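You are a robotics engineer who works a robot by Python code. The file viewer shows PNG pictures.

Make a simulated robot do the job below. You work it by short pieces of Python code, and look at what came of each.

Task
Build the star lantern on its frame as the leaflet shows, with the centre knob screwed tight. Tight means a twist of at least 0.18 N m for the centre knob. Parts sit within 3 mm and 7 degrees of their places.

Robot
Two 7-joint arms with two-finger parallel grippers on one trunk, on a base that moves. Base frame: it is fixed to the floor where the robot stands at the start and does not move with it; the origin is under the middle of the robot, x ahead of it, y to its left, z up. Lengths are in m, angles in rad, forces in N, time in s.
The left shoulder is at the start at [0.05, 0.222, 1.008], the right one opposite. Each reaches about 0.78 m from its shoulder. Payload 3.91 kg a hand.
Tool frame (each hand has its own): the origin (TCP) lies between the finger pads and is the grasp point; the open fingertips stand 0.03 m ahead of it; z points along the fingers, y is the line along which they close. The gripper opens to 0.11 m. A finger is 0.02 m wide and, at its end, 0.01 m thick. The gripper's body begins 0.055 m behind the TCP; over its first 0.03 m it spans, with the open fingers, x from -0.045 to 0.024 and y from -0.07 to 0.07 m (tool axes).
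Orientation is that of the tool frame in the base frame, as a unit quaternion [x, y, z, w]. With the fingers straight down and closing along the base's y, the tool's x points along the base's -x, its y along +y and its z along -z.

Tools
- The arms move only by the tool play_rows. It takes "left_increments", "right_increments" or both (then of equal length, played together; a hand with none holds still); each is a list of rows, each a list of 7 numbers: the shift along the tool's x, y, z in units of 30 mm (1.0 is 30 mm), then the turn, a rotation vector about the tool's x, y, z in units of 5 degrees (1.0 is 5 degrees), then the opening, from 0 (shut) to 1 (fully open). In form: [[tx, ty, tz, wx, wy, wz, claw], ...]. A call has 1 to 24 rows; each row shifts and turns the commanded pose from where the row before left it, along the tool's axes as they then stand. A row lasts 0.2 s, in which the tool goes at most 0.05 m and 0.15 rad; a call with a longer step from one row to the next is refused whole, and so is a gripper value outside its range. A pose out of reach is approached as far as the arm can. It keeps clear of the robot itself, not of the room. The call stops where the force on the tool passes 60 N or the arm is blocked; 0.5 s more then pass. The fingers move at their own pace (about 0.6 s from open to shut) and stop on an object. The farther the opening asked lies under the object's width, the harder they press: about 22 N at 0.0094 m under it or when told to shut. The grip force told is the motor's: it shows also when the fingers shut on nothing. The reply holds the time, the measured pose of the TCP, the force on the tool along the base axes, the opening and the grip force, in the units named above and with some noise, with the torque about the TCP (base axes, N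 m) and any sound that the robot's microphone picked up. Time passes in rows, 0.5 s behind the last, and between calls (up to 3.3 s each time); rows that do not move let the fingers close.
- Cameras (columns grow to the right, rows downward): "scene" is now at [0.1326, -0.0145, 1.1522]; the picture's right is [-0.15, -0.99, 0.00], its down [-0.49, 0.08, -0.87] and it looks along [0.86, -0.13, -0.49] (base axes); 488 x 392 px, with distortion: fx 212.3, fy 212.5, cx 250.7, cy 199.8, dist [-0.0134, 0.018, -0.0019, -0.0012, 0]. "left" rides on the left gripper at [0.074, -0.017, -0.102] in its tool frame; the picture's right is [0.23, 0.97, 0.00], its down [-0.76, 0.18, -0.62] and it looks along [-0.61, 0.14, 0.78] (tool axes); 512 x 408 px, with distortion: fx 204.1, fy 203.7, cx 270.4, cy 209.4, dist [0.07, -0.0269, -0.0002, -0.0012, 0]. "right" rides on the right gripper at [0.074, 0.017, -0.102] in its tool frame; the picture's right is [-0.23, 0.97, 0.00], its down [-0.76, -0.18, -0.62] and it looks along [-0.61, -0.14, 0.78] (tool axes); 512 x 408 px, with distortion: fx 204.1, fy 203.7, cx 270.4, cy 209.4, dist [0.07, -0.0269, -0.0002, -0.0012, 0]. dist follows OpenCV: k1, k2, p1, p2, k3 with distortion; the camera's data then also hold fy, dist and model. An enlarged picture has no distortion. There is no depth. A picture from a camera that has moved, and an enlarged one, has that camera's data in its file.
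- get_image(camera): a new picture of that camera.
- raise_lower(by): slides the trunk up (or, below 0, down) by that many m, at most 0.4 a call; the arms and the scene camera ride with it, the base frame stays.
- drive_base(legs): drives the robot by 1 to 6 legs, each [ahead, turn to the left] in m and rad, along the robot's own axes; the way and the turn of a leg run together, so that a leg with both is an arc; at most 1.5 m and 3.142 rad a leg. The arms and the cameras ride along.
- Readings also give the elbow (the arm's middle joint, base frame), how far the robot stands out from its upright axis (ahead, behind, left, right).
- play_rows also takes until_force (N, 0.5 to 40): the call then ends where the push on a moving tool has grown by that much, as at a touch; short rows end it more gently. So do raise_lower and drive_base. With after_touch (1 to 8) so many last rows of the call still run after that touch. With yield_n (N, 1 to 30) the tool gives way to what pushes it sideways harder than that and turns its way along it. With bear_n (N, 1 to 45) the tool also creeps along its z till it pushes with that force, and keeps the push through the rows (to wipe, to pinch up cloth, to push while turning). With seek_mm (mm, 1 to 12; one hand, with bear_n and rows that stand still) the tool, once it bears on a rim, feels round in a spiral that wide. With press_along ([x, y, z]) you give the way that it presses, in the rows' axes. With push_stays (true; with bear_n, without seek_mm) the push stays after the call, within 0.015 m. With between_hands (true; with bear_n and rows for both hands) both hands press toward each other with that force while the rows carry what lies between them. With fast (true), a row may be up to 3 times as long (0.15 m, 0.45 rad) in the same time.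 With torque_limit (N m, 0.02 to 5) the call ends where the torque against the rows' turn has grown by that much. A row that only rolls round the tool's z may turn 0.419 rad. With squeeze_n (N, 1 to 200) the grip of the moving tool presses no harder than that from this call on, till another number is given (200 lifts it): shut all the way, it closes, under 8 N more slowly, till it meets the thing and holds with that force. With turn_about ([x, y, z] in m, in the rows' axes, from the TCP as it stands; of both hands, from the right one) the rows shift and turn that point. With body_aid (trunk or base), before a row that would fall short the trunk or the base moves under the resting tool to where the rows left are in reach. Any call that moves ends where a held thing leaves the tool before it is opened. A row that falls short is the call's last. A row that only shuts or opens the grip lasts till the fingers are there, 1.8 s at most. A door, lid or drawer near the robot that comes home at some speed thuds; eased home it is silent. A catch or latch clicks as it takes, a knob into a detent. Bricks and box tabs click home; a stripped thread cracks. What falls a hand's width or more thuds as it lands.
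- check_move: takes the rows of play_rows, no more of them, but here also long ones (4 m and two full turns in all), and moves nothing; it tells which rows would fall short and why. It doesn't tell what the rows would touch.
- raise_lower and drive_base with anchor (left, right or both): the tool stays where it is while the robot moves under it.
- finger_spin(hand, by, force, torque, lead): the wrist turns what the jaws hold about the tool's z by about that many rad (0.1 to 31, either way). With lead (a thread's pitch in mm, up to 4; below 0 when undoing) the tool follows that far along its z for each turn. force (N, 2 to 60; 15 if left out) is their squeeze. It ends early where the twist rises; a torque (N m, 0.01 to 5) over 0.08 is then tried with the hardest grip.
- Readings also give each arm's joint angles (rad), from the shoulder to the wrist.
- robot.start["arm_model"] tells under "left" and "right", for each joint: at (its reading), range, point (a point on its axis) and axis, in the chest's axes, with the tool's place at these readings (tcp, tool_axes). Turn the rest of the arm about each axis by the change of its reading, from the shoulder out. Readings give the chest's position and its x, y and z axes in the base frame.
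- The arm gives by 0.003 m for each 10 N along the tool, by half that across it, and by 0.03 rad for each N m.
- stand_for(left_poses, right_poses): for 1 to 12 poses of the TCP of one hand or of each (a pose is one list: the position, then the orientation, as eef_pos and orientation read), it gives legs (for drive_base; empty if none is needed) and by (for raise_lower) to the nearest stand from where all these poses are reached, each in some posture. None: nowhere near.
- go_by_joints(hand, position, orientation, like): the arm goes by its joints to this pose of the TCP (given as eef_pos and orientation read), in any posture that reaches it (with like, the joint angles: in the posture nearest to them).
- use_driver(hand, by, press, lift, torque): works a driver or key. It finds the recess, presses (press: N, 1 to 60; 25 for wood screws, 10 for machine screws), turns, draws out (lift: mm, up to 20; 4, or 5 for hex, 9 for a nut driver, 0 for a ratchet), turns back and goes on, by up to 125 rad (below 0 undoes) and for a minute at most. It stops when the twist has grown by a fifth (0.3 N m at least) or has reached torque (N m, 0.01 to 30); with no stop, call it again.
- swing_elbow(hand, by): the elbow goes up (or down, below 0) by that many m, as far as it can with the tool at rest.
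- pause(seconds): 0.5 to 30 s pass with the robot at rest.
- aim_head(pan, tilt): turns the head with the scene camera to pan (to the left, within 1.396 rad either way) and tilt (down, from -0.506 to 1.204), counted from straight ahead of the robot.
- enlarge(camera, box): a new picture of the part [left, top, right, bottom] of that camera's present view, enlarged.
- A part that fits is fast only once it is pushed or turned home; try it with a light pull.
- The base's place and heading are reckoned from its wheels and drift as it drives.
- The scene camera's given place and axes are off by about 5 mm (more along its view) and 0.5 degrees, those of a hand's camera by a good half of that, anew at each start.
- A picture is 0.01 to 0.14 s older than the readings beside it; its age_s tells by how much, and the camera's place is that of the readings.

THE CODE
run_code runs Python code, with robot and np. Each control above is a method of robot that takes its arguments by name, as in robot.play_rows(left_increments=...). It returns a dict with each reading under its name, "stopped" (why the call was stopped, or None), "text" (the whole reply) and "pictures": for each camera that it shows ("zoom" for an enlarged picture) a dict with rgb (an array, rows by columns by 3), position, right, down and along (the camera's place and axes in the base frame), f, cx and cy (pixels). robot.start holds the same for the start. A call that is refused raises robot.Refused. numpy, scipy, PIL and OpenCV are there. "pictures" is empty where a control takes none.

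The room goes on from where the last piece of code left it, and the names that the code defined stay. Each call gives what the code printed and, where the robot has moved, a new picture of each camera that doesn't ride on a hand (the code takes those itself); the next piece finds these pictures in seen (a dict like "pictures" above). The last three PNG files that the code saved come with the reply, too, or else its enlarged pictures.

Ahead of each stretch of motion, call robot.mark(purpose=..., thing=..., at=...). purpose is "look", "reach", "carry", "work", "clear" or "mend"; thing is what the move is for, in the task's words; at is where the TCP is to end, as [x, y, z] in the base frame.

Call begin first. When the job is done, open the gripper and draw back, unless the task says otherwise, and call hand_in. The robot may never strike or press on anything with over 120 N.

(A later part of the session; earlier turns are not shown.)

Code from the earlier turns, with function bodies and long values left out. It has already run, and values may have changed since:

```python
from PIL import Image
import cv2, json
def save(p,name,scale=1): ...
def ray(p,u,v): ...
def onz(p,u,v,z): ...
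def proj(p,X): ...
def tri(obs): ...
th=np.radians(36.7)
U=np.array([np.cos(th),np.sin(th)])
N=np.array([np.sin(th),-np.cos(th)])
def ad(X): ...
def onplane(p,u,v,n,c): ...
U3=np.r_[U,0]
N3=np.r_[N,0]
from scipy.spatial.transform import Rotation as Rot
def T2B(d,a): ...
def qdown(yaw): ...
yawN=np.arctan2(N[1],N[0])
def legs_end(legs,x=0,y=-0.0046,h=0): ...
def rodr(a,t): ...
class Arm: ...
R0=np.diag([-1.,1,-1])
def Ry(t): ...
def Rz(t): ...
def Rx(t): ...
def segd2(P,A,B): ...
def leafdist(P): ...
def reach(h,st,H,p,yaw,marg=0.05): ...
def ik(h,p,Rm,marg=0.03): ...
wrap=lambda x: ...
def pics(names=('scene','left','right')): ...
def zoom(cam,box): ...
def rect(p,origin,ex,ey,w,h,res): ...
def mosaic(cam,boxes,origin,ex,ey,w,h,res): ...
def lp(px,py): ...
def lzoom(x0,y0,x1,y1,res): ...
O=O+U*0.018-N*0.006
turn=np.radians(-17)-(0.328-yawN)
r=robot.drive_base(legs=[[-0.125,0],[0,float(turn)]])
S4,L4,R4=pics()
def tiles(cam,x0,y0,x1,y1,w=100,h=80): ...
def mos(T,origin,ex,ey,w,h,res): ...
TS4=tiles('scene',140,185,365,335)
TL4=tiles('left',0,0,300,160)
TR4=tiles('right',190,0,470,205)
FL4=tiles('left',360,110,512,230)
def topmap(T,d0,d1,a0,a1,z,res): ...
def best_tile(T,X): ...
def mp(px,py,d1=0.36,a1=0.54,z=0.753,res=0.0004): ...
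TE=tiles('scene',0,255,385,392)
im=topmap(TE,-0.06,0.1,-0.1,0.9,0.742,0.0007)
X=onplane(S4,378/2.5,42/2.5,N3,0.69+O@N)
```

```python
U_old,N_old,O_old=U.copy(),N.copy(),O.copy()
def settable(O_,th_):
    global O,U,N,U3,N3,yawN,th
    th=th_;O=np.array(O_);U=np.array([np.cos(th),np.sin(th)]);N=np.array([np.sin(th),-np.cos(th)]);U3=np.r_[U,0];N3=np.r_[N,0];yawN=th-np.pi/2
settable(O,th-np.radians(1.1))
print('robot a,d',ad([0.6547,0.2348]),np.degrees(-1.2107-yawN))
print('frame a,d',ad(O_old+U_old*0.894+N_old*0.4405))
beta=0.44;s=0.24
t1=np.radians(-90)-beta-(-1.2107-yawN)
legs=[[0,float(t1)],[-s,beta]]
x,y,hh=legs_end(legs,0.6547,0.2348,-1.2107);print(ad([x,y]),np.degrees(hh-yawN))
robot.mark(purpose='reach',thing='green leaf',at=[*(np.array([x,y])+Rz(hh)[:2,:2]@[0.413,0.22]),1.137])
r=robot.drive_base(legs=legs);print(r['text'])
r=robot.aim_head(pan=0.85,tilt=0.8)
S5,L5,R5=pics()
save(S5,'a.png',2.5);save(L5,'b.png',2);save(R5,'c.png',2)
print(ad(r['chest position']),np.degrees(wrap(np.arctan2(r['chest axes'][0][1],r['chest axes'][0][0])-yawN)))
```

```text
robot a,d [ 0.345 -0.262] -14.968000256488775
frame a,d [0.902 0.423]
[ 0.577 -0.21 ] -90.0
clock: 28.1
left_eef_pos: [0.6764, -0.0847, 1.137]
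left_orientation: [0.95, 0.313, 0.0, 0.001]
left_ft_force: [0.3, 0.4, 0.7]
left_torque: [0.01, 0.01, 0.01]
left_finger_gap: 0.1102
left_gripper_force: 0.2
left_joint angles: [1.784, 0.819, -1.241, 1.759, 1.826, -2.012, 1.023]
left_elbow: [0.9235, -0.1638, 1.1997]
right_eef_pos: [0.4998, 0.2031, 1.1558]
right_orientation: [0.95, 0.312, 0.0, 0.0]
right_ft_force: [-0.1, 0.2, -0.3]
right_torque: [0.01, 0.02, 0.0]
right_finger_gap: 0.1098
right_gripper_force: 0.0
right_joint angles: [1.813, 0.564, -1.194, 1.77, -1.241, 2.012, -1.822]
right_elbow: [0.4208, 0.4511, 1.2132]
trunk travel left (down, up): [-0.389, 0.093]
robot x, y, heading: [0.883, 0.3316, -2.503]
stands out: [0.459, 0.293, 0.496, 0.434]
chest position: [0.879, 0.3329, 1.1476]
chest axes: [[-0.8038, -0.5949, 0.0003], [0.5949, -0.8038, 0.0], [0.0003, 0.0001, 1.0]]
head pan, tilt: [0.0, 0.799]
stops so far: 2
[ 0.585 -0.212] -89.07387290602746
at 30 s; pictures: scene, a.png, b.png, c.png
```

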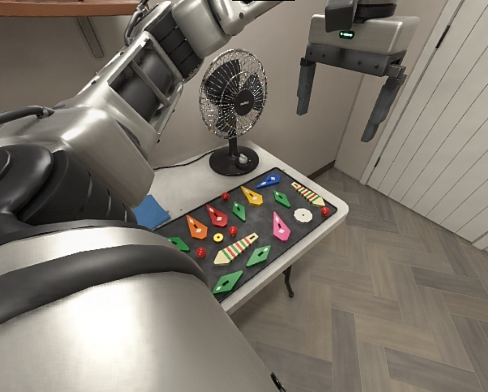

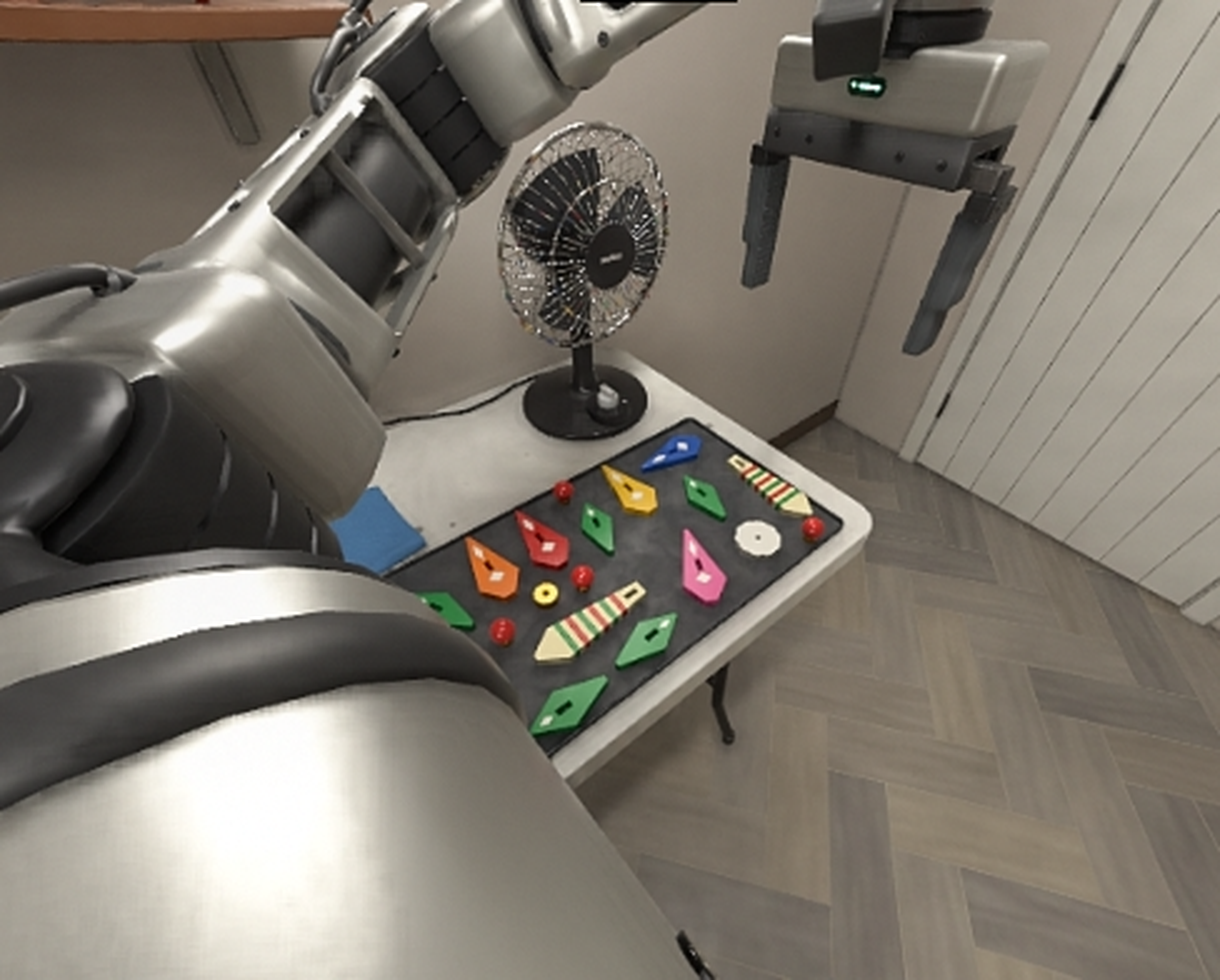

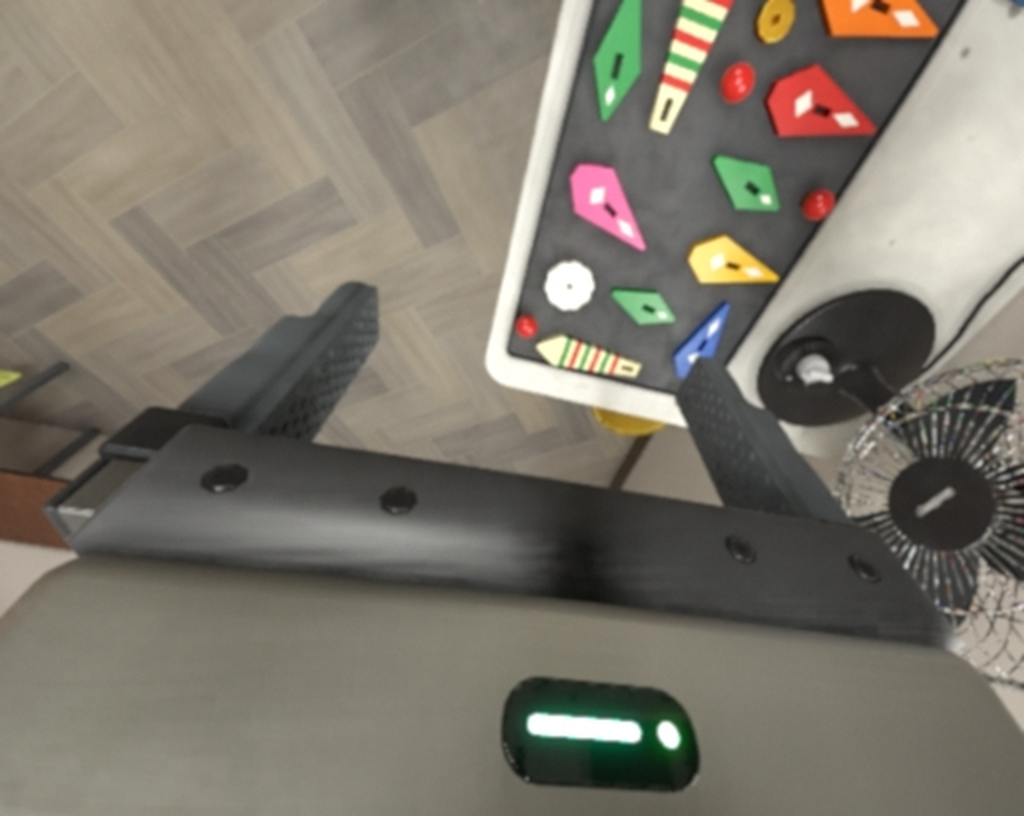

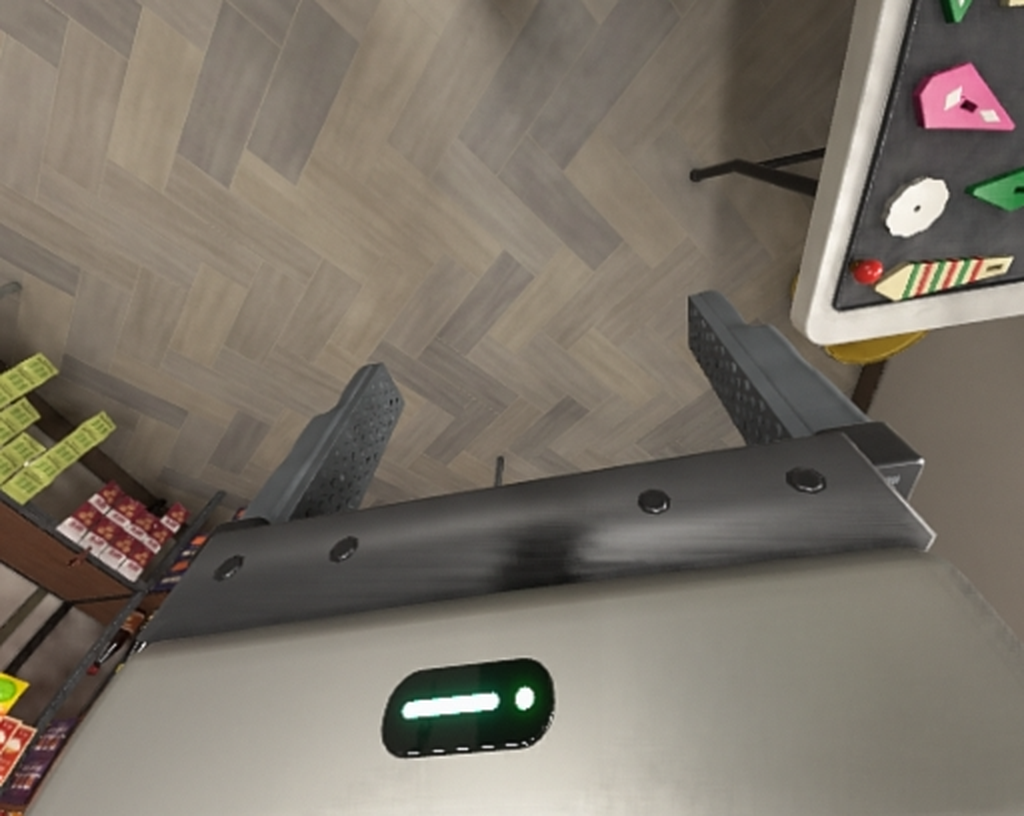

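```python
lib=r'''
from scipy.optimize import least_squares
from scipy.ndimage import map_coordinates, gaussian_filter1d
CAL=np.zeros(6)   # left camera mount correction, camera axes: t, rotvec
def campose(z,cal=None):
    Rc=np.stack([z['right'],z['down'],z['along']],1);u_,_,v_=np.linalg.svd(Rc);Rc=u_@v_;p=np.array(z['position'],float)
    if z.get('cam')=='left':
        c=CAL if cal is None else cal
        p=p+Rc@c[:3];Rc=Rc@Rot.from_rotvec(c[3:]).as_matrix()
    return p,Rc
def pj(z,X,cal=None,pose=None):
    p,Rc=pose if pose is not None else campose(z,cal);c=(np.asarray(X)-p)@Rc
    return c[...,:2]/np.maximum(c[...,2:],1e-4)*z['f']+[z['cx'],z['cy']]
def bp(z,uv,h):
    p,Rc=campose(z);d=Rc@np.array([(uv[0]-z['cx'])/z['f'],(uv[1]-z['cy'])/z['f'],1]);return p+d*(h-p[2])/d[2]
def zoom(cam,box):
    z=robot.enlarge(camera=cam,box=[int(b) for b in box])['pictures']['zoom'];z['cam']=cam;return z
def corr(p):
    q=dict(p);pos,Rc=campose(p);q.update(position=pos,right=Rc[:,0],down=Rc[:,1],along=Rc[:,2]);return q
def full(cam='left'):
    p=robot.get_image(camera=cam)['pictures'][cam];p['cam']=cam;return p
def zoom_at(F,X,minw=86):
    uv=proj(corr(F),X);lo=uv.min(0)-3;hi=uv.max(0)+3;H_,W_=F['rgb'].shape[:2]
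    c=(lo+hi)/2;w=min(max(hi[0]-lo[0],(hi[1]-lo[1])*W_/H_,minw),W_);h=w*H_/W_
    x0=np.clip(c[0]-w/2,0,W_-w);y0=np.clip(c[1]-h/2,0,H_-h)
    return zoom(F['cam'],[x0,y0,x0+w,y0+h])
def poly(P,z=0,kind='sil',inward=False,step=0.002,trim=0.0008,tag=''):
    # P: ccw polygon in m. rows: point(3), tangent(3), face normal(3), kind
    P=np.array(P,float);out=[]
    for a,b in zip(P,np.roll(P,-1,0)):
        L_=np.linalg.norm(b-a)
        if L_<2.5*trim: continue
        t=(b-a)/L_;n=np.array([t[1],-t[0]])*(-1 if inward else 1)
        for s in np.linspace(trim,L_-trim,max(2,int(L_/step))): out.append([*(a+t*s),z,*t,0,*n,0,kind=='sil'])
    return np.array(out)
def sym(half): half=np.array(half,float)/1000;return np.r_[half,(half*[1,-1])[::-1]]   # half: from +x end to -x end, y>0
def dia(c,a,b): return np.array([[c+a,0],[c,b],[c-a,0],[c,-b]])/1000
def box2(cx,a,b,cy=0): return np.array([[cx+a,cy-b],[cx+a,cy+b],[cx-a,cy+b],[cx-a,cy-b]])/1000
def circ(r,n=48,c=(0,0)): t=np.arange(n)*2*np.pi/n;return np.stack([np.cos(t),np.sin(t)],1)*r+c
def circe(r,z=0,kind='sil',inward=False,n=48,c=(0,0)):
    t=np.arange(n)*2*np.pi/n;cs,sn=np.cos(t),np.sin(t);s=-1 if inward else 1;o=np.zeros(n)
    return np.stack([c[0]+r*cs,c[1]+r*sn,o+z,-sn,cs,o,s*cs,s*sn,o,o+(kind=='sil')],1)
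def poseR(P):
    R=Rz(P[3])
    if len(P)>4: R=Rot.from_rotvec([P[4],P[5],0]).as_matrix()@R
    return R
def place_(E,P): R=poseR(P);return E[:,:3]@R.T+P[:3],E[:,3:6]@R.T,E[:,6:9]@R.T
def prep(z):
    if 'g' not in z: z['g']=cv2.GaussianBlur(np.asarray(z['rgb']).astype('float32'),(0,0),0.8)
    return z['g']
def search(z,E,P,rng_m,occ=None,thr=3.0):
    X,T_,Nn=place_(E,P);p,Rc=campose(z);view=p-X;dist=np.linalg.norm(view,axis=1)
    vis=(E[:,9]<0.5)|((Nn*view).sum(1)/dist<0.02)
    uv=pj(z,X);t2=pj(z,X+T_*1e-3)-uv;t2/=np.linalg.norm(t2,axis=1)[:,None]+1e-12;n2=np.stack([-t2[:,1],t2[:,0]],1)
    dep=(X-p)@Rc[:,2];vis&=dep>0.02
    r=float(np.clip(np.median(rng_m*z['f']/np.maximum(dep,0.05)),2.5,60));H_,W_=z['rgb'].shape[:2]
    vis&=(uv[:,0]>r+3)&(uv[:,0]<W_-r-4)&(uv[:,1]>r+3)&(uv[:,1]<H_-r-4)
    if occ is not None: vis&=~occ(z,X)
    idx=np.where(vis)[0]
    if len(idx)==0: return idx,np.zeros((0,2)),np.zeros((0,2))
    s=np.arange(-r-1,r+1.01,0.5);g=prep(z);prof=0
    for k in (-1.5,0,1.5):
        Q=(uv[idx]+k*t2[idx])[:,None]+s[None,:,None]*n2[idx][:,None]
        prof=prof+np.stack([map_coordinates(g[...,c],[Q[...,1],Q[...,0]],order=1,mode='nearest') for c in range(3)],-1)/3
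    gr=np.linalg.norm(gaussian_filter1d(prof,1.2,axis=1,order=1,mode='nearest'),axis=2)*2
    pk=np.zeros_like(gr,bool);pk[:,1:-1]=(gr[:,1:-1]>gr[:,:-2])&(gr[:,1:-1]>=gr[:,2:]);pk[:,:2]=pk[:,-2:]=False
    sc=gr*pk*np.exp(-0.5*(s/(0.8*r))**2);j=np.clip(sc.argmax(1),1,len(s)-2);a=np.arange(len(idx))
    g0,g1,g2=gr[a,j-1],gr[a,j],gr[a,j+1];off=0.5*(g0-g2)/(g0-2*g1+g2-1e-9)
    ok=(g1>thr)&pk[a,j];tgt=uv[idx]+(s[j]+0.5*off)[:,None]*n2[idx]
    return idx[ok],tgt[ok],n2[idx][ok]
def fit(views,E,P0,free=(0,1,3),ranges=(0.004,0.003,0.002,0.0012,0.0008),occ=None,Efun=None,sp0=None):
    P=np.array(P0,float);free=list(free);sp=np.array(sp0 if sp0 is not None else [],float);poses=[campose(z) for z in views]
    for rg in ranges:
        if Efun: E=Efun(sp)
        M=[search(z,E,P,rg,occ) for z in views]
        if sum(len(m[0]) for m in M)<8: return P,dict(n=0,rms=9,M=M,sp=sp)
        def res(x):
            Q=P.copy();Q[free]=x[:len(free)];X=place_(Efun(x[len(free):]) if Efun else E,Q)[0];o=[]
            for z,ps,(i,tg,n2) in zip(views,poses,M):
                dep=(X[i]-ps[0])@ps[1][:,2];o.append(((pj(z,X[i],pose=ps)-tg)*n2).sum(1)*dep/z['f']*1000)
            if Efun: o.append((x[len(free):]-sp0)*0.1)
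            return np.concatenate(o)
        s=least_squares(res,np.r_[P[free],sp],loss='cauchy',f_scale=max(0.15,rg*200),x_scale='jac');P[free]=s.x[:len(free)];sp=s.x[len(free):]
    return P,dict(n=int((abs(s.fun)<0.4).sum()),tot=len(s.fun),rms=round(float(1.48*np.median(abs(s.fun))),3),M=M,sp=sp)
def overlay(z,items,scale=2,M=None):
    im=cv2.resize(np.asarray(z['rgb']).astype('uint8'),None,fx=scale,fy=scale,interpolation=cv2.INTER_CUBIC)
    for E,P in items:
        for u,v in pj(z,place_(E,np.array(P))[0]):
            if abs(u)<5000 and abs(v)<5000: cv2.circle(im,(int(round(((u+.5)*scale-.5)*8)),int(round(((v+.5)*scale-.5)*8))),7,(0,255,255),-1,cv2.LINE_AA,3)
    return im
def show(im,name='a.png'): Image.fromarray(im).save(name)
def fixn(P,z,kind,inward,ns):
    P=np.array(P,float);out=[]
    for a,b,n_ in zip(P,np.roll(P,-1,0),ns):
        L_=np.linalg.norm(b-a);t=(b-a)/L_;n=np.array([t[1],-t[0]])*(-1 if inward else 1)
        for s in np.linspace(0.0009,L_-0.0009,n_): out.append([*(a+t*s),z,*t,0,*n,0,kind=='sil'])
    return np.array(out)
def slotE(a,b): return fixn(box2(0,a,b),0,'all',True,[4,9,4,9])
def greenO(s): return sym([[s[0],s[1]],[s[2],s[3]],[s[4],s[5]]])
def greenE(s): return np.r_[fixn(greenO(s),0,'sil',0,[16,20,3,20,16,3]),slotE(s[6],s[7]),fixn(dia(*s[8:11]),0,'all',0,[5]*4)]
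def petalE(s): return np.r_[fixn(greenO(s),0,'sil',0,[28,12,5,12,28,2]),slotE(s[6],s[7]),fixn(dia(*s[8:11]),0,'all',0,[6]*4),fixn(dia(*s[11:14]),0,'all',0,[6]*4)]
def tailE(s): return np.r_[fixn(greenO(s),0,'sil',0,[12,36,8,36,12,3]),slotE(s[6],s[7])]
'''
open('/tmp/lib1.py','w').write(lib);exec(lib)
for z in TL4+FL4: z['cam']='left'
def yawmap(deg): return wrap(th+np.pi+np.radians(deg))   # map angle (right=0, up=90) to base yaw
def mpo(px,py,z=0.753): return np.r_[O_old+U_old*(0.54-px*.0004)+N_old*(0.36-py*.0004),z]
SH=dict(green=np.array([39,2.5,0,21,-50.5,3,8.2,3.4,20,8,4.]),petal=np.array([58,2.2,-25.3,26.5,-52,7,8.2,3.4,26.3,13.6,5,-20,8,10.]),tail=np.array([130,3,101,22.5,-16.5,9.5,8.2,3.4]))
EF=dict(green=greenE,petal=petalE,tail=tailE)
ims=[]
for kind,(px,py,ang) in [('green',(245,286,114)),('petal',(434,251,89)),('petal',(617,254,89)),('tail',(702,606,179)),('green',(796,320,75))]:
    P0=np.r_[mpo(px,py),yawmap(ang+1.1)]
    V=[z for z in TL4 if (lambda u:(u>-50).all() and u[0]<560 and u[1]<460)(pj(z,P0[:3]))] if kind!='tail' else TL4
    P,inf=fit(V,EF[kind](SH[kind]),P0,ranges=(0.002,0.001))
    P,inf=fit(V,None,P,Efun=EF[kind],sp0=SH[kind],ranges=(0.0012,0.001,0.0008))
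    print(kind,inf['n'],inf['tot'],inf['rms'],inf['sp'].round(2))
    z=best_tile(TL4,P[:3])[0];ims.append(overlay(z,[(EF[kind](inf['sp']),P)],1.5))
show(np.vstack([np.hstack(ims[:2]),np.hstack(ims[2:4])]))
```

```text
green 171 171 0.03 [ 3.827e+01  2.030e+00  4.000e-02  2.118e+01 -5.056e+01  3.160e+00
  8.400e+00  3.340e+00  2.026e+01  8.610e+00  4.140e+00]
petal 231 231 0.042 [ 58.77   2.01 -26.22  26.58 -52.32   7.45   8.36   3.29  26.33  14.84
   5.07 -20.19   8.18  10.29]
petal 285 285 0.064 [ 58.59   1.82 -26.27  26.5  -52.36   7.52   8.52   3.46  26.32  14.9
   5.08 -20.27   8.22  10.3 ]
tail 253 253 0.04 [130.     3.   101.02  22.34 -16.3    9.18   8.28   3.22]
green 218 218 0.055 [ 38.3    1.5    0.26  21.18 -50.68   3.53   8.47   3.43  20.3    8.51
   4.06]
at 30 s; pictures: a.png
```

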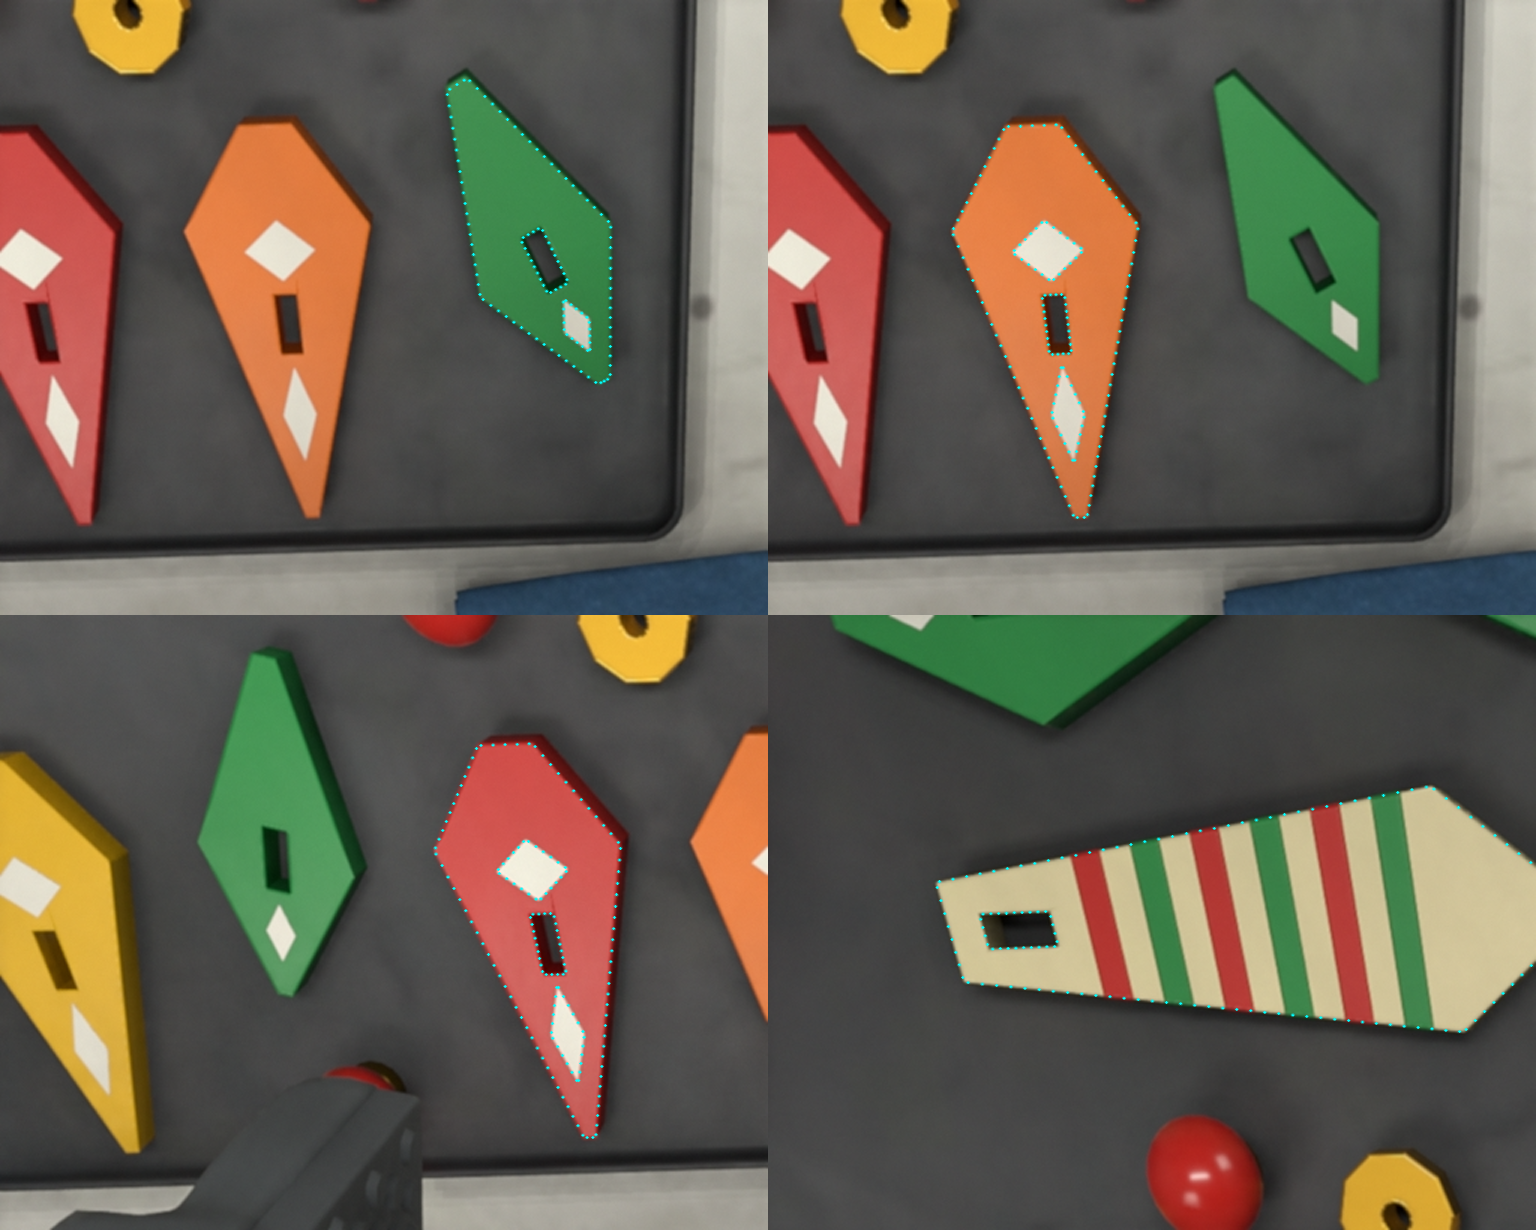

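```python
np.set_printoptions(suppress=True,precision=4,linewidth=170)
SH['green']=np.array([38.5,2.1,0,21.2,-50.6,3.1,8.4,3.35,20.27,8.55,4.1]);SH['petal']=np.array([58.7,2.0,-26.25,26.55,-52.35,7.5,8.4,3.35,26.33,14.85,5.07,-20.25,8.2,10.3]);SH['tail']=np.array([129.5,3,101,22.35,-16.3,9.2,8.35,3.3])
EM={k:EF[k](SH[k]) for k in SH}
init=dict(g1=('green',245,286,114),g4=('green',796,320,75),g5=('green',1162,442,81),g3=('green',660,745,3),g2=('green',358,756,179),orange=('petal',434,251,89),red=('petal',617,254,89),yellow=('petal',983,261,88),blue=('petal',1237,217,179),pink=('petal',931,659,62),t1=('tail',702,606,179),t2=('tail',1381,424,-91))
PM={};KIND={}
for k,(kind,px,py,ang) in init.items():
    P0=np.r_[mpo(px,py),yawmap(ang+1.1)];KIND[k]=kind
    if k in('g2','g3'):
        P,inf=fit(TS4,EM[kind],P0-np.r_[-U_old*0.009,0,0]);P[:2]+=-U_old*0.0095
    else: P,inf=fit(TL4,EM[kind],P0)
    PM[k]=P;print(k,ad(P),np.degrees(wrap(P[3]-th-np.pi)).round(1),inf['n'],inf['rms'])
for k,(px,py,z) in dict(white=(1154,702,.753),purple=(215,550,.753),knob=(511,452,.753),b1=(189,690,.753),b2=(350,484,.753),b5=(627,479,.753),b3=(781,163,.753),b4=(1290,797,.753)).items(): PM[k]=np.r_[mpo(px,py),0];print(k,ad(PM[k]))
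F5=full();V5=tiles('left',250,0,450,200)
cur={}
for k in ('g5','pink','yellow','red','g4','t1','g3'):
    P,inf=fit(V5,EM[KIND[k]],PM[k],ranges=(0.012,0.01,0.008,0.006,0.004,0.002,0.001));cur[k]=P;print(k,(P-PM[k]).round(4),inf['n'],inf['rms'])
show(overlay(best_tile(V5,cur['g5'][:3])[0],[(EM[KIND[k]],P) for k,P in cur.items()]))
for nm,p,g in [('g72',(-0.148,0.709,0.783),72),('g144',(-0.235,0.681,0.783),144),('g216',(-0.235,0.589,0.783),36),('g288',(-0.148,0.561,.783),108),('bN',(-0.13,0.505,0.79),90)]:
  for H in (1.147,):
    s=ik('left',np.array(p)-[0,0,H],Rz(np.radians(g))@R0,0.03);q,el,W,Sh=s
    print(nm,H)
    for i in np.argsort(el[:,2])[::3]: print('   ',q[i].round(2),(el[i]+[0,0,H]).round(3))
```

```text
03  0.424  0.989]
    [ 2.33  2.47 -1.53  0.82  0.78 -1.54 -0.4 ] [-0.111  0.424  0.996]
    [ 2.28  2.47 -1.59  0.82  0.88 -1.51 -0.37] [-0.118  0.424  1.004]
    [ 2.28  2.47 -1.59  0.82 -2.26  1.51  2.78] [-0.118  0.424  1.004]
    [ 2.22  2.47 -1.65  0.82 -2.17  1.48  2.8 ] [-0.124  0.424  1.012]
    [ 2.17  2.46 -1.72  0.82 -2.08  1.44  2.82] [-0.129  0.425  1.02 ]
    [ 2.12  2.45 -1.78  0.82 -1.98  1.4   2.84] [-0.134  0.426  1.03 ]
    [ 2.12  2.45 -1.78  0.82  1.16 -1.4  -0.3 ] [-0.134  0.426  1.03 ]
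    [-1.07  0.7   1.3   0.82  1.25 -1.36 -0.28] [-0.137  0.428  1.039]
    [ 2.02  2.43 -1.91  0.82  1.34 -1.32 -0.27] [-0.14   0.43   1.049]
    [ 1.92  2.4  -2.03  0.82  1.53 -1.24 -0.26] [-0.143  0.436  1.068]
    [ 1.87  2.38 -2.1   0.82  1.63 -1.19 -0.26] [-0.142  0.44   1.078]
    [ 1.77  2.34 -2.22  0.82 -1.32  1.11  2.87] [-0.139  0.448  1.096]
    [ 1.77  2.34 -2.22  0.82  1.83 -1.11 -0.28] [-0.139  0.448  1.096]
    [-0.36  1.46 -2.19  0.82  1.21  1.07  2.03] [0.022 0.517 1.105]
    [ 2.79  1.68  0.96  0.82 -1.93 -1.07 -1.11] [0.022 0.517 1.105]
    [-0.73  1.48 -1.72  0.82  1.11  1.03  2.05] [0.016 0.517 1.113]
    [ 1.68  2.28 -2.35  0.82  2.03 -1.03 -0.31] [-0.131  0.457  1.113]
    [ 1.64  2.25 -2.41  0.82  2.14 -1.   -0.33] [-0.126  0.462  1.121]
    [ 1.59  2.22 -2.47  0.82  2.26 -0.96 -0.36] [-0.12   0.467  1.128]
    [ 1.55  2.19 -2.53  0.82  2.37 -0.93 -0.4 ] [-0.114  0.472  1.134]
g144 1.147
    [-0.62  0.75  2.38  0.66  0.   -1.59  0.39] [-0.083  0.436  0.986]
    [-0.65  0.73  2.3   0.66  0.1  -1.59  0.42] [-0.09   0.432  0.987]
    [ 2.45  2.43 -0.92  0.66  0.2  -1.59  0.46] [-0.096  0.428  0.988]
    [ 2.61  2.31 -0.53  0.66 -0.3  -1.58  0.28] [-0.064  0.449  0.99 ]
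    [ 2.63  2.28 -0.44  0.66 -0.4  -1.57  0.25] [-0.058  0.454  0.992]
    [ 2.38  2.47 -1.07  0.66  0.4  -1.57  0.52] [-0.11   0.421  0.992]
    [ 2.65  2.25 -0.36  0.66 -0.5  -1.55  0.22] [-0.052  0.459  0.996]
    [-0.8   0.66  2.    0.66  0.5  -1.55  0.55] [-0.117  0.419  0.996]
    [ 2.31  2.5  -1.22  0.66  0.59 -1.53  0.58] [-0.123  0.416  1.   ]
    [-0.84  0.64  1.92  0.66  0.59 -1.53  0.58] [-0.123  0.416  1.   ]
    [ 2.68  2.18 -0.18  0.66 -0.69 -1.51  0.16] [-0.043  0.468  1.005]
    [ 2.27  2.51 -1.3   0.66  0.69 -1.51  0.61] [-0.129  0.414  1.005]
    [ 2.69  2.15 -0.09  0.66 -0.79 -1.49  0.14] [-0.039  0.472  1.01 ]
    [-0.92  0.63  1.77  0.66 -2.35  1.49 -2.51] [-0.135  0.413  1.01 ]
    [ 2.19  2.52 -1.45  0.66  0.89 -1.46  0.66] [-0.14   0.412  1.016]
    [ 2.14  2.52 -1.52  0.66 -2.16  1.44 -2.46] [-0.145  0.411  1.022]
    [ 2.14  2.52 -1.52  0.66  0.98 -1.44  0.68] [-0.145  0.411  1.022]
    [ 2.1   2.52 -1.6   0.66 -2.06  1.41 -2.45] [-0.149  0.411  1.029]
    [-1.04  0.62  1.54  0.66  1.08 -1.41  0.7 ] [-0.149  0.411  1.029]
    [-1.08  0.62  1.47  0.66 -1.97  1.38 -2.43] [-0.153  0.412  1.036]
    [ 2.02  2.52 -1.75  0.66  1.27 -1.34  0.72] [-0.156  0.413  1.043]
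    [ 2.62  1.99  0.46  0.66 -1.27 -1.34  0.05] [-0.03   0.491  1.043]
    [ 1.98  2.51 -1.83  0.66 -1.77  1.31 -2.41] [-0.158  0.414  1.051]
    [ 2.53  1.94  0.75  0.66 -1.47 -1.28  0.04] [-0.031  0.496  1.058]
    [ 2.45  1.91  0.92  0.66 -1.56 -1.24  0.03] [-0.032  0.498  1.066]
    [ 1.9   2.49 -1.98  0.66  1.56 -1.24  0.74] [-0.16   0.418  1.066]
    [ 1.87  2.47 -2.05  0.66  1.66 -1.21  0.74] [-0.161  0.421  1.073]
    [-0.87  1.26 -1.85  0.66 -1.76 -1.17  0.04] [-0.038  0.5    1.081]
    [-0.98  1.26 -1.65  0.66 -1.87 -1.14  0.05] [-0.041  0.5    1.088]
    [ 1.79  2.44 -2.21  0.66  1.87 -1.14  0.72] [-0.159  0.427  1.088]
    [ 1.76  2.42 -2.28  0.66 -1.17  1.11 -2.43] [-0.157  0.431  1.094]
    [ 1.73  2.39 -2.36  0.66  2.08 -1.08  0.69] [-0.154  0.435  1.101]
    [ 1.69  2.37 -2.44  0.66 -0.95  1.05 -2.47] [-0.151  0.439  1.107]
    [ 1.77  1.92  2.27  0.66 -2.3  -1.02  0.13] [-0.061  0.497  1.112]
g216 1.147
    [-0.39  0.46  2.32  1.27  0.   -1.86 -1.6 ] [-0.062  0.366  0.911]
    [-0.49  0.38  2.19  1.27  0.2  -1.84 -1.47] [-0.089  0.347  0.914]
    [-0.25  0.59  2.51  1.27 -0.3  -1.83 -1.8 ] [-0.025  0.398  0.918]
    [ 2.93  2.5  -0.57  1.27 -0.4  -1.81 -1.86] [-0.014  0.409  0.923]
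    [-0.66  0.29  1.99  1.27 -2.64  1.78  1.85] [-0.129  0.324  0.93 ]
    [-0.78  0.24  1.85  1.27 -2.46  1.71  1.96] [-0.154  0.313  0.948]
    [-0.84  0.23  1.78  1.27 -2.37  1.67  2.  ] [-0.166  0.309  0.959]
    [-0.96  0.21  1.64  1.27 -2.2   1.57  2.09] [-0.187  0.305  0.984]
    [-1.03  0.21  1.57  1.27 -2.11  1.52  2.12] [-0.196  0.304  0.998]
    [-0.25  1.39 -2.51  1.27  1.63  1.16  0.84] [0.019 0.513 1.089]
    [-0.25  1.39 -2.51  1.27 -1.51 -1.16 -2.3 ] [0.019 0.513 1.089]
    [2.61 1.71 0.99 1.27 1.55 1.1  0.84] [0.012 0.515 1.103]
    [2.14 1.69 1.54 1.27 1.46 1.04 0.85] [0.004 0.516 1.118]
    [ 1.67  1.7   2.1   1.27 -1.77 -0.97 -2.28] [-0.005  0.515  1.132]
    [1.36 1.74 2.48 1.27 1.28 0.91 0.88] [-0.015  0.514  1.144]
g288 1.147
    [-0.32  0.23  2.02  1.64  0.21 -1.97 -0.05] [-0.048  0.307  0.878]
    [-0.39  0.2   1.96  1.64  0.31 -1.95  0.04] [-0.067  0.299  0.883]
    [0.08 0.48 2.32 1.64 2.73 1.93 2.6 ] [0.056 0.374 0.89 ]
    [-0.53  0.15  1.84  1.64  0.5  -1.89  0.19] [-0.103  0.286  0.899]
    [0.2  0.59 2.4  1.64 2.55 1.85 2.46] [0.083 0.4   0.909]
    [-0.61  0.13  1.78  1.64 -2.55  1.85 -2.88] [-0.121  0.281  0.909]
    [-0.68  0.12  1.71  1.64 -2.46  1.81 -2.82] [-0.137  0.277  0.921]
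    [-0.76  0.11  1.65  1.64 -2.38  1.75 -2.76] [-0.153  0.275  0.935]
    [-0.83  0.11  1.58  1.64 -2.3   1.7  -2.71] [-0.168  0.274  0.95 ]
    [ 0.38  0.77  2.51  1.64 -0.84 -1.7  -0.87] [0.112 0.438 0.95 ]
    [-0.91  0.11  1.52  1.64 -2.23  1.64 -2.66] [-0.181  0.274  0.966]
    [-0.99  0.11  1.46  1.64  0.99 -1.58  0.53] [-0.194  0.276  0.983]
    [1.06 1.27 2.51 1.64 1.76 1.15 2.  ] [0.109 0.51  1.095]
    [1.23 1.33 2.41 1.64 1.7  1.07 1.99] [0.1   0.515 1.114]
    [ 1.89  1.42  1.91  1.64 -1.58 -0.91 -1.16] [0.077 0.52  1.149]
    [ 2.4   1.43  1.48  1.64 -1.65 -0.84 -1.16] [0.064 0.52  1.165]
    [2.88 1.41 1.08 1.64 1.41 0.76 2.  ] [0.049 0.519 1.18 ]
    [ 2.88  1.41  1.08  1.64 -1.73 -0.76 -1.15] [0.049 0.519 1.18 ]
    [ 0.29  1.83 -2.46  1.64 -1.92 -0.61 -1.08] [0.016 0.513 1.205]
    [ 1.21  2.52 -2.43  1.64  2.04 -0.54  0.6 ] [-0.174  0.407  1.216]
    [ 1.15  2.46 -2.46  1.64  2.18 -0.47  0.52] [-0.16   0.42   1.225]
    [ 1.09  2.4  -2.49  1.64  2.35 -0.41  0.4 ] [-0.145  0.432  1.231]
bN 1.147
    [-0.48 -0.02  1.85  1.9   0.51 -1.97 -0.1 ] [-0.092  0.235  0.885]
    [ 0.3   0.48  2.4   1.9  -0.59 -1.92 -1.11] [0.112 0.372 0.896]
    [-0.64 -0.06  1.72  1.9   0.68 -1.87  0.05] [-0.131  0.225  0.91 ]
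    [0.43 0.61 2.46 1.9  2.39 1.81 1.89] [0.134 0.403 0.925]
    [-0.81 -0.07  1.58  1.9   0.83 -1.75  0.18] [-0.166  0.221  0.941]
    [0.49 0.67 2.49 1.9  2.31 1.75 1.83] [0.142 0.418 0.941]
    [0.56 0.74 2.51 1.9  2.25 1.69 1.77] [0.149 0.432 0.959]
    [0.63 0.81 2.52 1.9  2.18 1.62 1.72] [0.153 0.446 0.978]
    [0.7  0.88 2.53 1.9  2.12 1.55 1.67] [0.154 0.459 0.997]
    [-1.06 -0.05  1.38  1.9  -2.12  1.55 -2.81] [-0.208  0.228  0.997]
    [0.86 1.01 2.52 1.9  2.01 1.39 1.59] [0.152 0.481 1.039]
    [ 0.96  1.08  2.5   1.9  -1.18 -1.32 -1.59] [0.147 0.491 1.06 ]
    [1.22 1.21 2.39 1.9  1.86 1.15 1.49] [0.132 0.506 1.102]
    [1.41 1.27 2.27 1.9  1.81 1.07 1.47] [0.121 0.511 1.123]
    [ 1.99  1.35  1.84  1.9  -1.42 -0.9  -1.71] [0.094 0.517 1.161]
    [2.38 1.36 1.52 1.9  1.67 0.81 1.41] [0.079 0.518 1.179]
    [2.76 1.34 1.21 1.9  1.61 0.73 1.41] [0.062 0.517 1.195]
    [ 2.76  1.34  1.21  1.9  -1.53 -0.73 -1.74] [0.062 0.517 1.195]
    [ 0.15  1.89 -2.32  1.9   1.49  0.56  1.41] [0.025 0.51  1.224]
    [ 0.32  1.95 -2.41  1.9   1.41  0.47  1.43] [0.005 0.504 1.235]
    [ 0.57  2.08 -2.51  1.9  -1.96 -0.3  -1.59] [-0.036  0.488  1.253]
    [ 1.03  2.49 -2.48  1.9   1.96 -0.3   0.45] [-0.154  0.413  1.253]
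    [ 0.96  2.42 -2.5   1.9  -0.97  0.23 -2.85] [-0.136  0.427  1.258]
    [ 0.74  2.22 -2.53  1.9   0.6   0.17  2.03] [-0.078  0.467  1.261]
at 30 s; pictures: a.png
```

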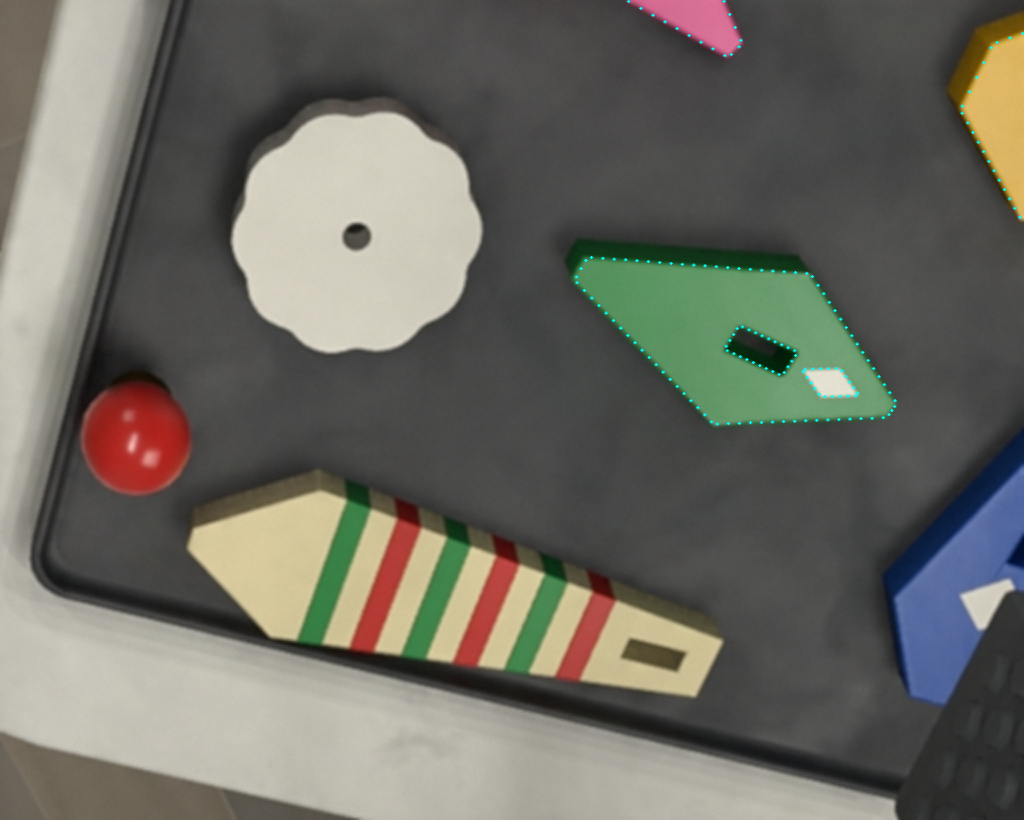

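```python
lib2=r'''
from scipy.interpolate import CubicSpline, PchipInterpolator
ST={}
def upd(r):
    for k,v in r.items():
        if k not in('pictures',): ST[k]=v
    return r
def tcp(): return np.array(ST['left_eef_pos']),Rot.from_quat(ST['left_orientation']).as_matrix()
def yaw_tilt(Rm):
    z=Rm[:,2];ax=np.cross([0,0,-1.],z);s=np.linalg.norm(ax);tv=ax/s*np.arcsin(min(s,1)) if s>1e-9 else np.zeros(3)
    M=Rot.from_rotvec(-tv).as_matrix()@Rm@R0.T;return np.arctan2(M[1,0],M[0,0]),tv[:2]
def Rof(yaw,tv=(0,0)): return Rot.from_rotvec([tv[0],tv[1],0]).as_matrix()@Rz(yaw)@R0
def chest(): return np.array(ST['chest position']),np.array(ST['chest axes']).T
def heading(): return np.arctan2(ST['chest axes'][0][1],ST['chest axes'][0][0])
def hyaw():  # hand yaw, unwrapped about the robot's left-front
    y=yaw_tilt(tcp()[1])[0];c=ST.get('yawc',heading());return c+wrap(y-c)
def plan(wps,v=0.04,w=0.13,nmin=2):
    # wps: list of (pos,yaw[,tilt]); yaw unwrapped like hyaw()
    p,Rm=tcp();K=[np.r_[p,hyaw(),yaw_tilt(Rm)[1]]]+[np.r_[x[0],x[1],x[2] if len(x)>2 else (0,0)] for x in wps];K=np.array(K)
    cost=lambda D:np.maximum(np.linalg.norm(D[:,:3],axis=1)/v,np.linalg.norm(D[:,3:],axis=1)/w)
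    s=np.r_[0,np.cumsum(cost(np.diff(K,axis=0))+1e-6)];D=PchipInterpolator(s,K)(np.linspace(0,s[-1],600))
    c=np.r_[0,np.cumsum(cost(np.diff(D,axis=0))+1e-9)];n=max(nmin,int(np.ceil(c[-1]+1)))
    while True:
        wt=np.ones(n)
        if n>=3: wt[0]=wt[-1]=0.5
        if c[-1]/wt.sum()<=1.0: break
        n+=1
    cs=np.r_[0,np.cumsum(wt)]/wt.sum()*c[-1]
    return np.stack([np.interp(cs,c,D[:,j]) for j in range(6)],1)
def rows_of(Q,grip):
    rows=[];g=np.broadcast_to(grip,len(Q)-1)
    for a,b,gi in zip(Q[:-1],Q[1:],g):
        Ra,Rb=Rof(a[3],a[4:]),Rof(b[3],b[4:])
        rows.append([*(Ra.T@(b[:3]-a[:3])/0.03),*(Rot.from_matrix(Ra.T@Rb).as_rotvec()/np.radians(5)),float(gi)])
    return [[float(x) for x in r] for r in rows]
def brief(r=None):
    p,Rm=tcp();y,tv=yaw_tilt(Rm);e=np.array(ST['left_elbow'])
    print('t',ST['clock'],'tcp',p.round(4),'d,a',ad(p)[::-1],'gam %.1f'%np.degrees(hyaw()-heading()),'tilt',np.degrees(tv).round(1),'F',ST['left_ft_force'],'T',ST['left_torque'],'gap',ST['left_finger_gap'],ST['left_gripper_force'])
    print('   q',ST['left_joint angles'],'elbow d,a,z',ad(e)[::-1],e[2],'H',ST['chest position'][2],'stop:',ST['stopped'])
    ex=[l for l in ST['text'].split('\n') if not l.startswith(('clock','left_','right_','trunk','robot x','stands','chest','head','stops so'))]
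    if ex: print('   ',ex)
def play(rows,**k):
    r=upd(robot.play_rows(left_increments=rows,**k));return r
def move(wps,grip=None,v=0.04,w=0.13,quiet=False,check=True,**k):
    if grip is None: grip=ST['grip']
    Q=plan(wps,v,w);rows=rows_of(Q,grip);ST['grip']=rows[-1][6]
    if check and len(rows)<=24:
        t=robot.check_move(left_increments=rows)['text'];ST['chk']=t
    for i in range(0,len(rows),24):
        r=play(rows[i:i+24],**k)
        if r['stopped']: break
    ST['yawc']=Q[-1][3] if not r['stopped'] else Q[len(Q)//2][3]
    if not quiet: brief()
    return r
'''
open('/tmp/lib2.py','w').write(lib2);exec(lib2)
upd(r);ST['grip']=1.0
# rigid correction of the tray map
def rigid(A,B):
    A=np.array(A)[:,:2];B=np.array(B)[:,:2];a,b=A.mean(0),B.mean(0);H_=(A-a).T@(B-b);t=np.arctan2(H_[0,1]-H_[1,0],H_[0,0]+H_[1,1]);R_=Rz(t)[:2,:2];return t,b-R_@a
for k in cur: print(k,(cur[k]-PM[k]))
t_,s_=rigid([PM[k] for k in cur],[cur[k] for k in cur]);print(t_,s_)
FR=np.r_[O_old+U_old*0.894+N_old*0.4405,0.748,yawmap(-0.9)]
def shiftworld(t,s):
    global FR
    R_=Rz(t)[:2,:2]
    for P in list(PM.values())+[FR]: P[:2]=R_@P[:2]+s;P[3]+=t
    settable(R_@O+s,th+t)
shiftworld(t_,s_)
print('robot',ad(chest()[0]),np.degrees(wrap(heading()-yawN)))
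CV=[[z for z in V5]]
g=PM['g5'];gy=heading()+wrap(g[3]-heading());print(np.degrees(gy-heading()))
p0=tcp()[0];W1=np.r_[p0[:2]+0.6*(g[:2]-p0[:2]),1.0]
Q=plan([(W1,heading()+0.5*(gy-heading()))]);print(len(Q),robot.check_move(left_increments=rows_of(Q,0.7))['text'])
robot.mark(purpose='reach',thing='green leaf',at=[*g[:2],0.775])
move([(W1,heading()+0.5*(gy-heading()))],grip=np.linspace(0.95,0.7,len(Q)-1))
F=full();save(F,'a.png',2)
```

```text
g5 [-0.0061  0.0056  0.     -0.0328]
pink [-0.0031  0.0042  0.     -0.0254]
yellow [-0.0069  0.0026  0.     -0.0255]
red [-0.0053 -0.0012  0.     -0.0291]
g4 [-0.0057  0.0012  0.     -0.0287]
t1 [-0.0023  0.0016  0.     -0.0285]
g3 [-0.0025  0.0026  0.     -0.033 ]
-0.02451629840010372 [0.0005 0.0218]
robot [ 0.578 -0.216] -87.66919247841818
79.56559494521039
8 every row is in reach
t 31.5 tcp [ 0.686  -0.1992  0.9991] d,a [0.115 0.119] gam 39.7 tilt [ 0.3 -0. ] F [-0.2, -0.5, 0.5] T [-0.03, 0.03, 0.02] gap 0.0773 0.1
   q [1.644, 0.997, -1.545, 1.604, 1.62, -1.658, 1.304] elbow d,a,z [0.254 0.37 ] 1.1613 H 1.1504 stop: None
    ["left joints allow a turn about the tool's z of: [4.189, -1.571]"]
at 31 s; pictures: scene, a.png
```

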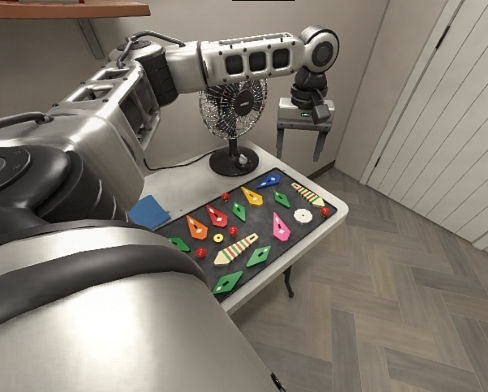

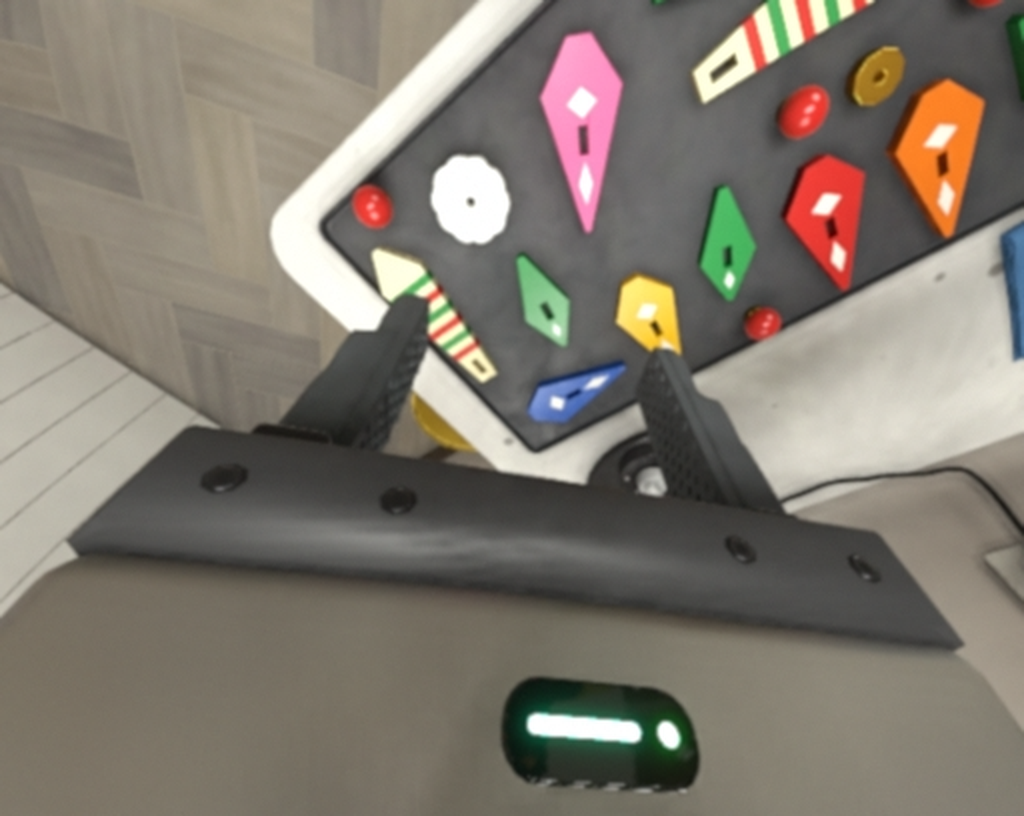

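```python
def views_for(F,keys):
    out=[]
    for k in keys:
        X=place_(EM[KIND[k]],PM[k])[0];uv=proj(corr(F),X);p,Rc=campose(F)
        if ((X-p)@Rc[:,2]).min()<0.03 or np.linalg.norm(((X-p)@Rc)[:,:2]/((X-p)@Rc)[:,2:],axis=1).max()>1.6: continue
        c=uv.mean(0)
        if 10<c[0]<502 and 10<c[1]<225: out.append((k,zoom_at(F,X)))
    return out
flat=list(init)
CV=[[(k,best_tile(V5,PM[k][:3])[0]) for k in ('g5','pink','yellow','red','g4','t1','g3')]]
CV.append(views_for(F,flat));print([k for k,_ in CV[-1]])
LOG=[(np.array([1.784,0.819,-1.241,1.759,1.826,-2.012,1.023]),1.1476),(np.array(ST['left_joint angles']),ST['chest position'][2])]
W2=np.r_[g[:2]-0.012*np.array([np.cos(gy),np.sin(gy)]),0.865]
move([(W2,gy)],grip=0.58)
LOG.append((np.array(ST['left_joint angles']),ST['chest position'][2]))
F=full();save(F,'a.png',2);CV.append(views_for(F,flat));print([k for k,_ in CV[-1]])
save(zoom('left',[190,90,390,250]),'b.png',2)
save(zoom('left',[150,120,240,200]),'c.png',1)
```

```text
['g4', 'g5', 'orange', 'red', 'yellow', 'blue', 'pink', 't2']
t 33.9 tcp [ 0.6854 -0.2656  0.8656] d,a [0.17  0.081] gam 79.6 tilt [-0.4 -0. ] F [0.0, -0.1, 0.3] T [-0.06, -0.01, 0.06] gap 0.0641 0.2
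   q [1.408, 0.922, -1.628, 1.279, 1.522, -1.363, 1.756] elbow d,a,z [0.239 0.359] 1.1113 H 1.1487 stop: None
    ["left joints allow a turn about the tool's z of: [4.712, -1.222]"]
['g4', 'g5', 'orange', 'red', 'yellow', 'blue', 'pink', 't2']
at 34 s; pictures: scene, a.png, b.png, c.png
```

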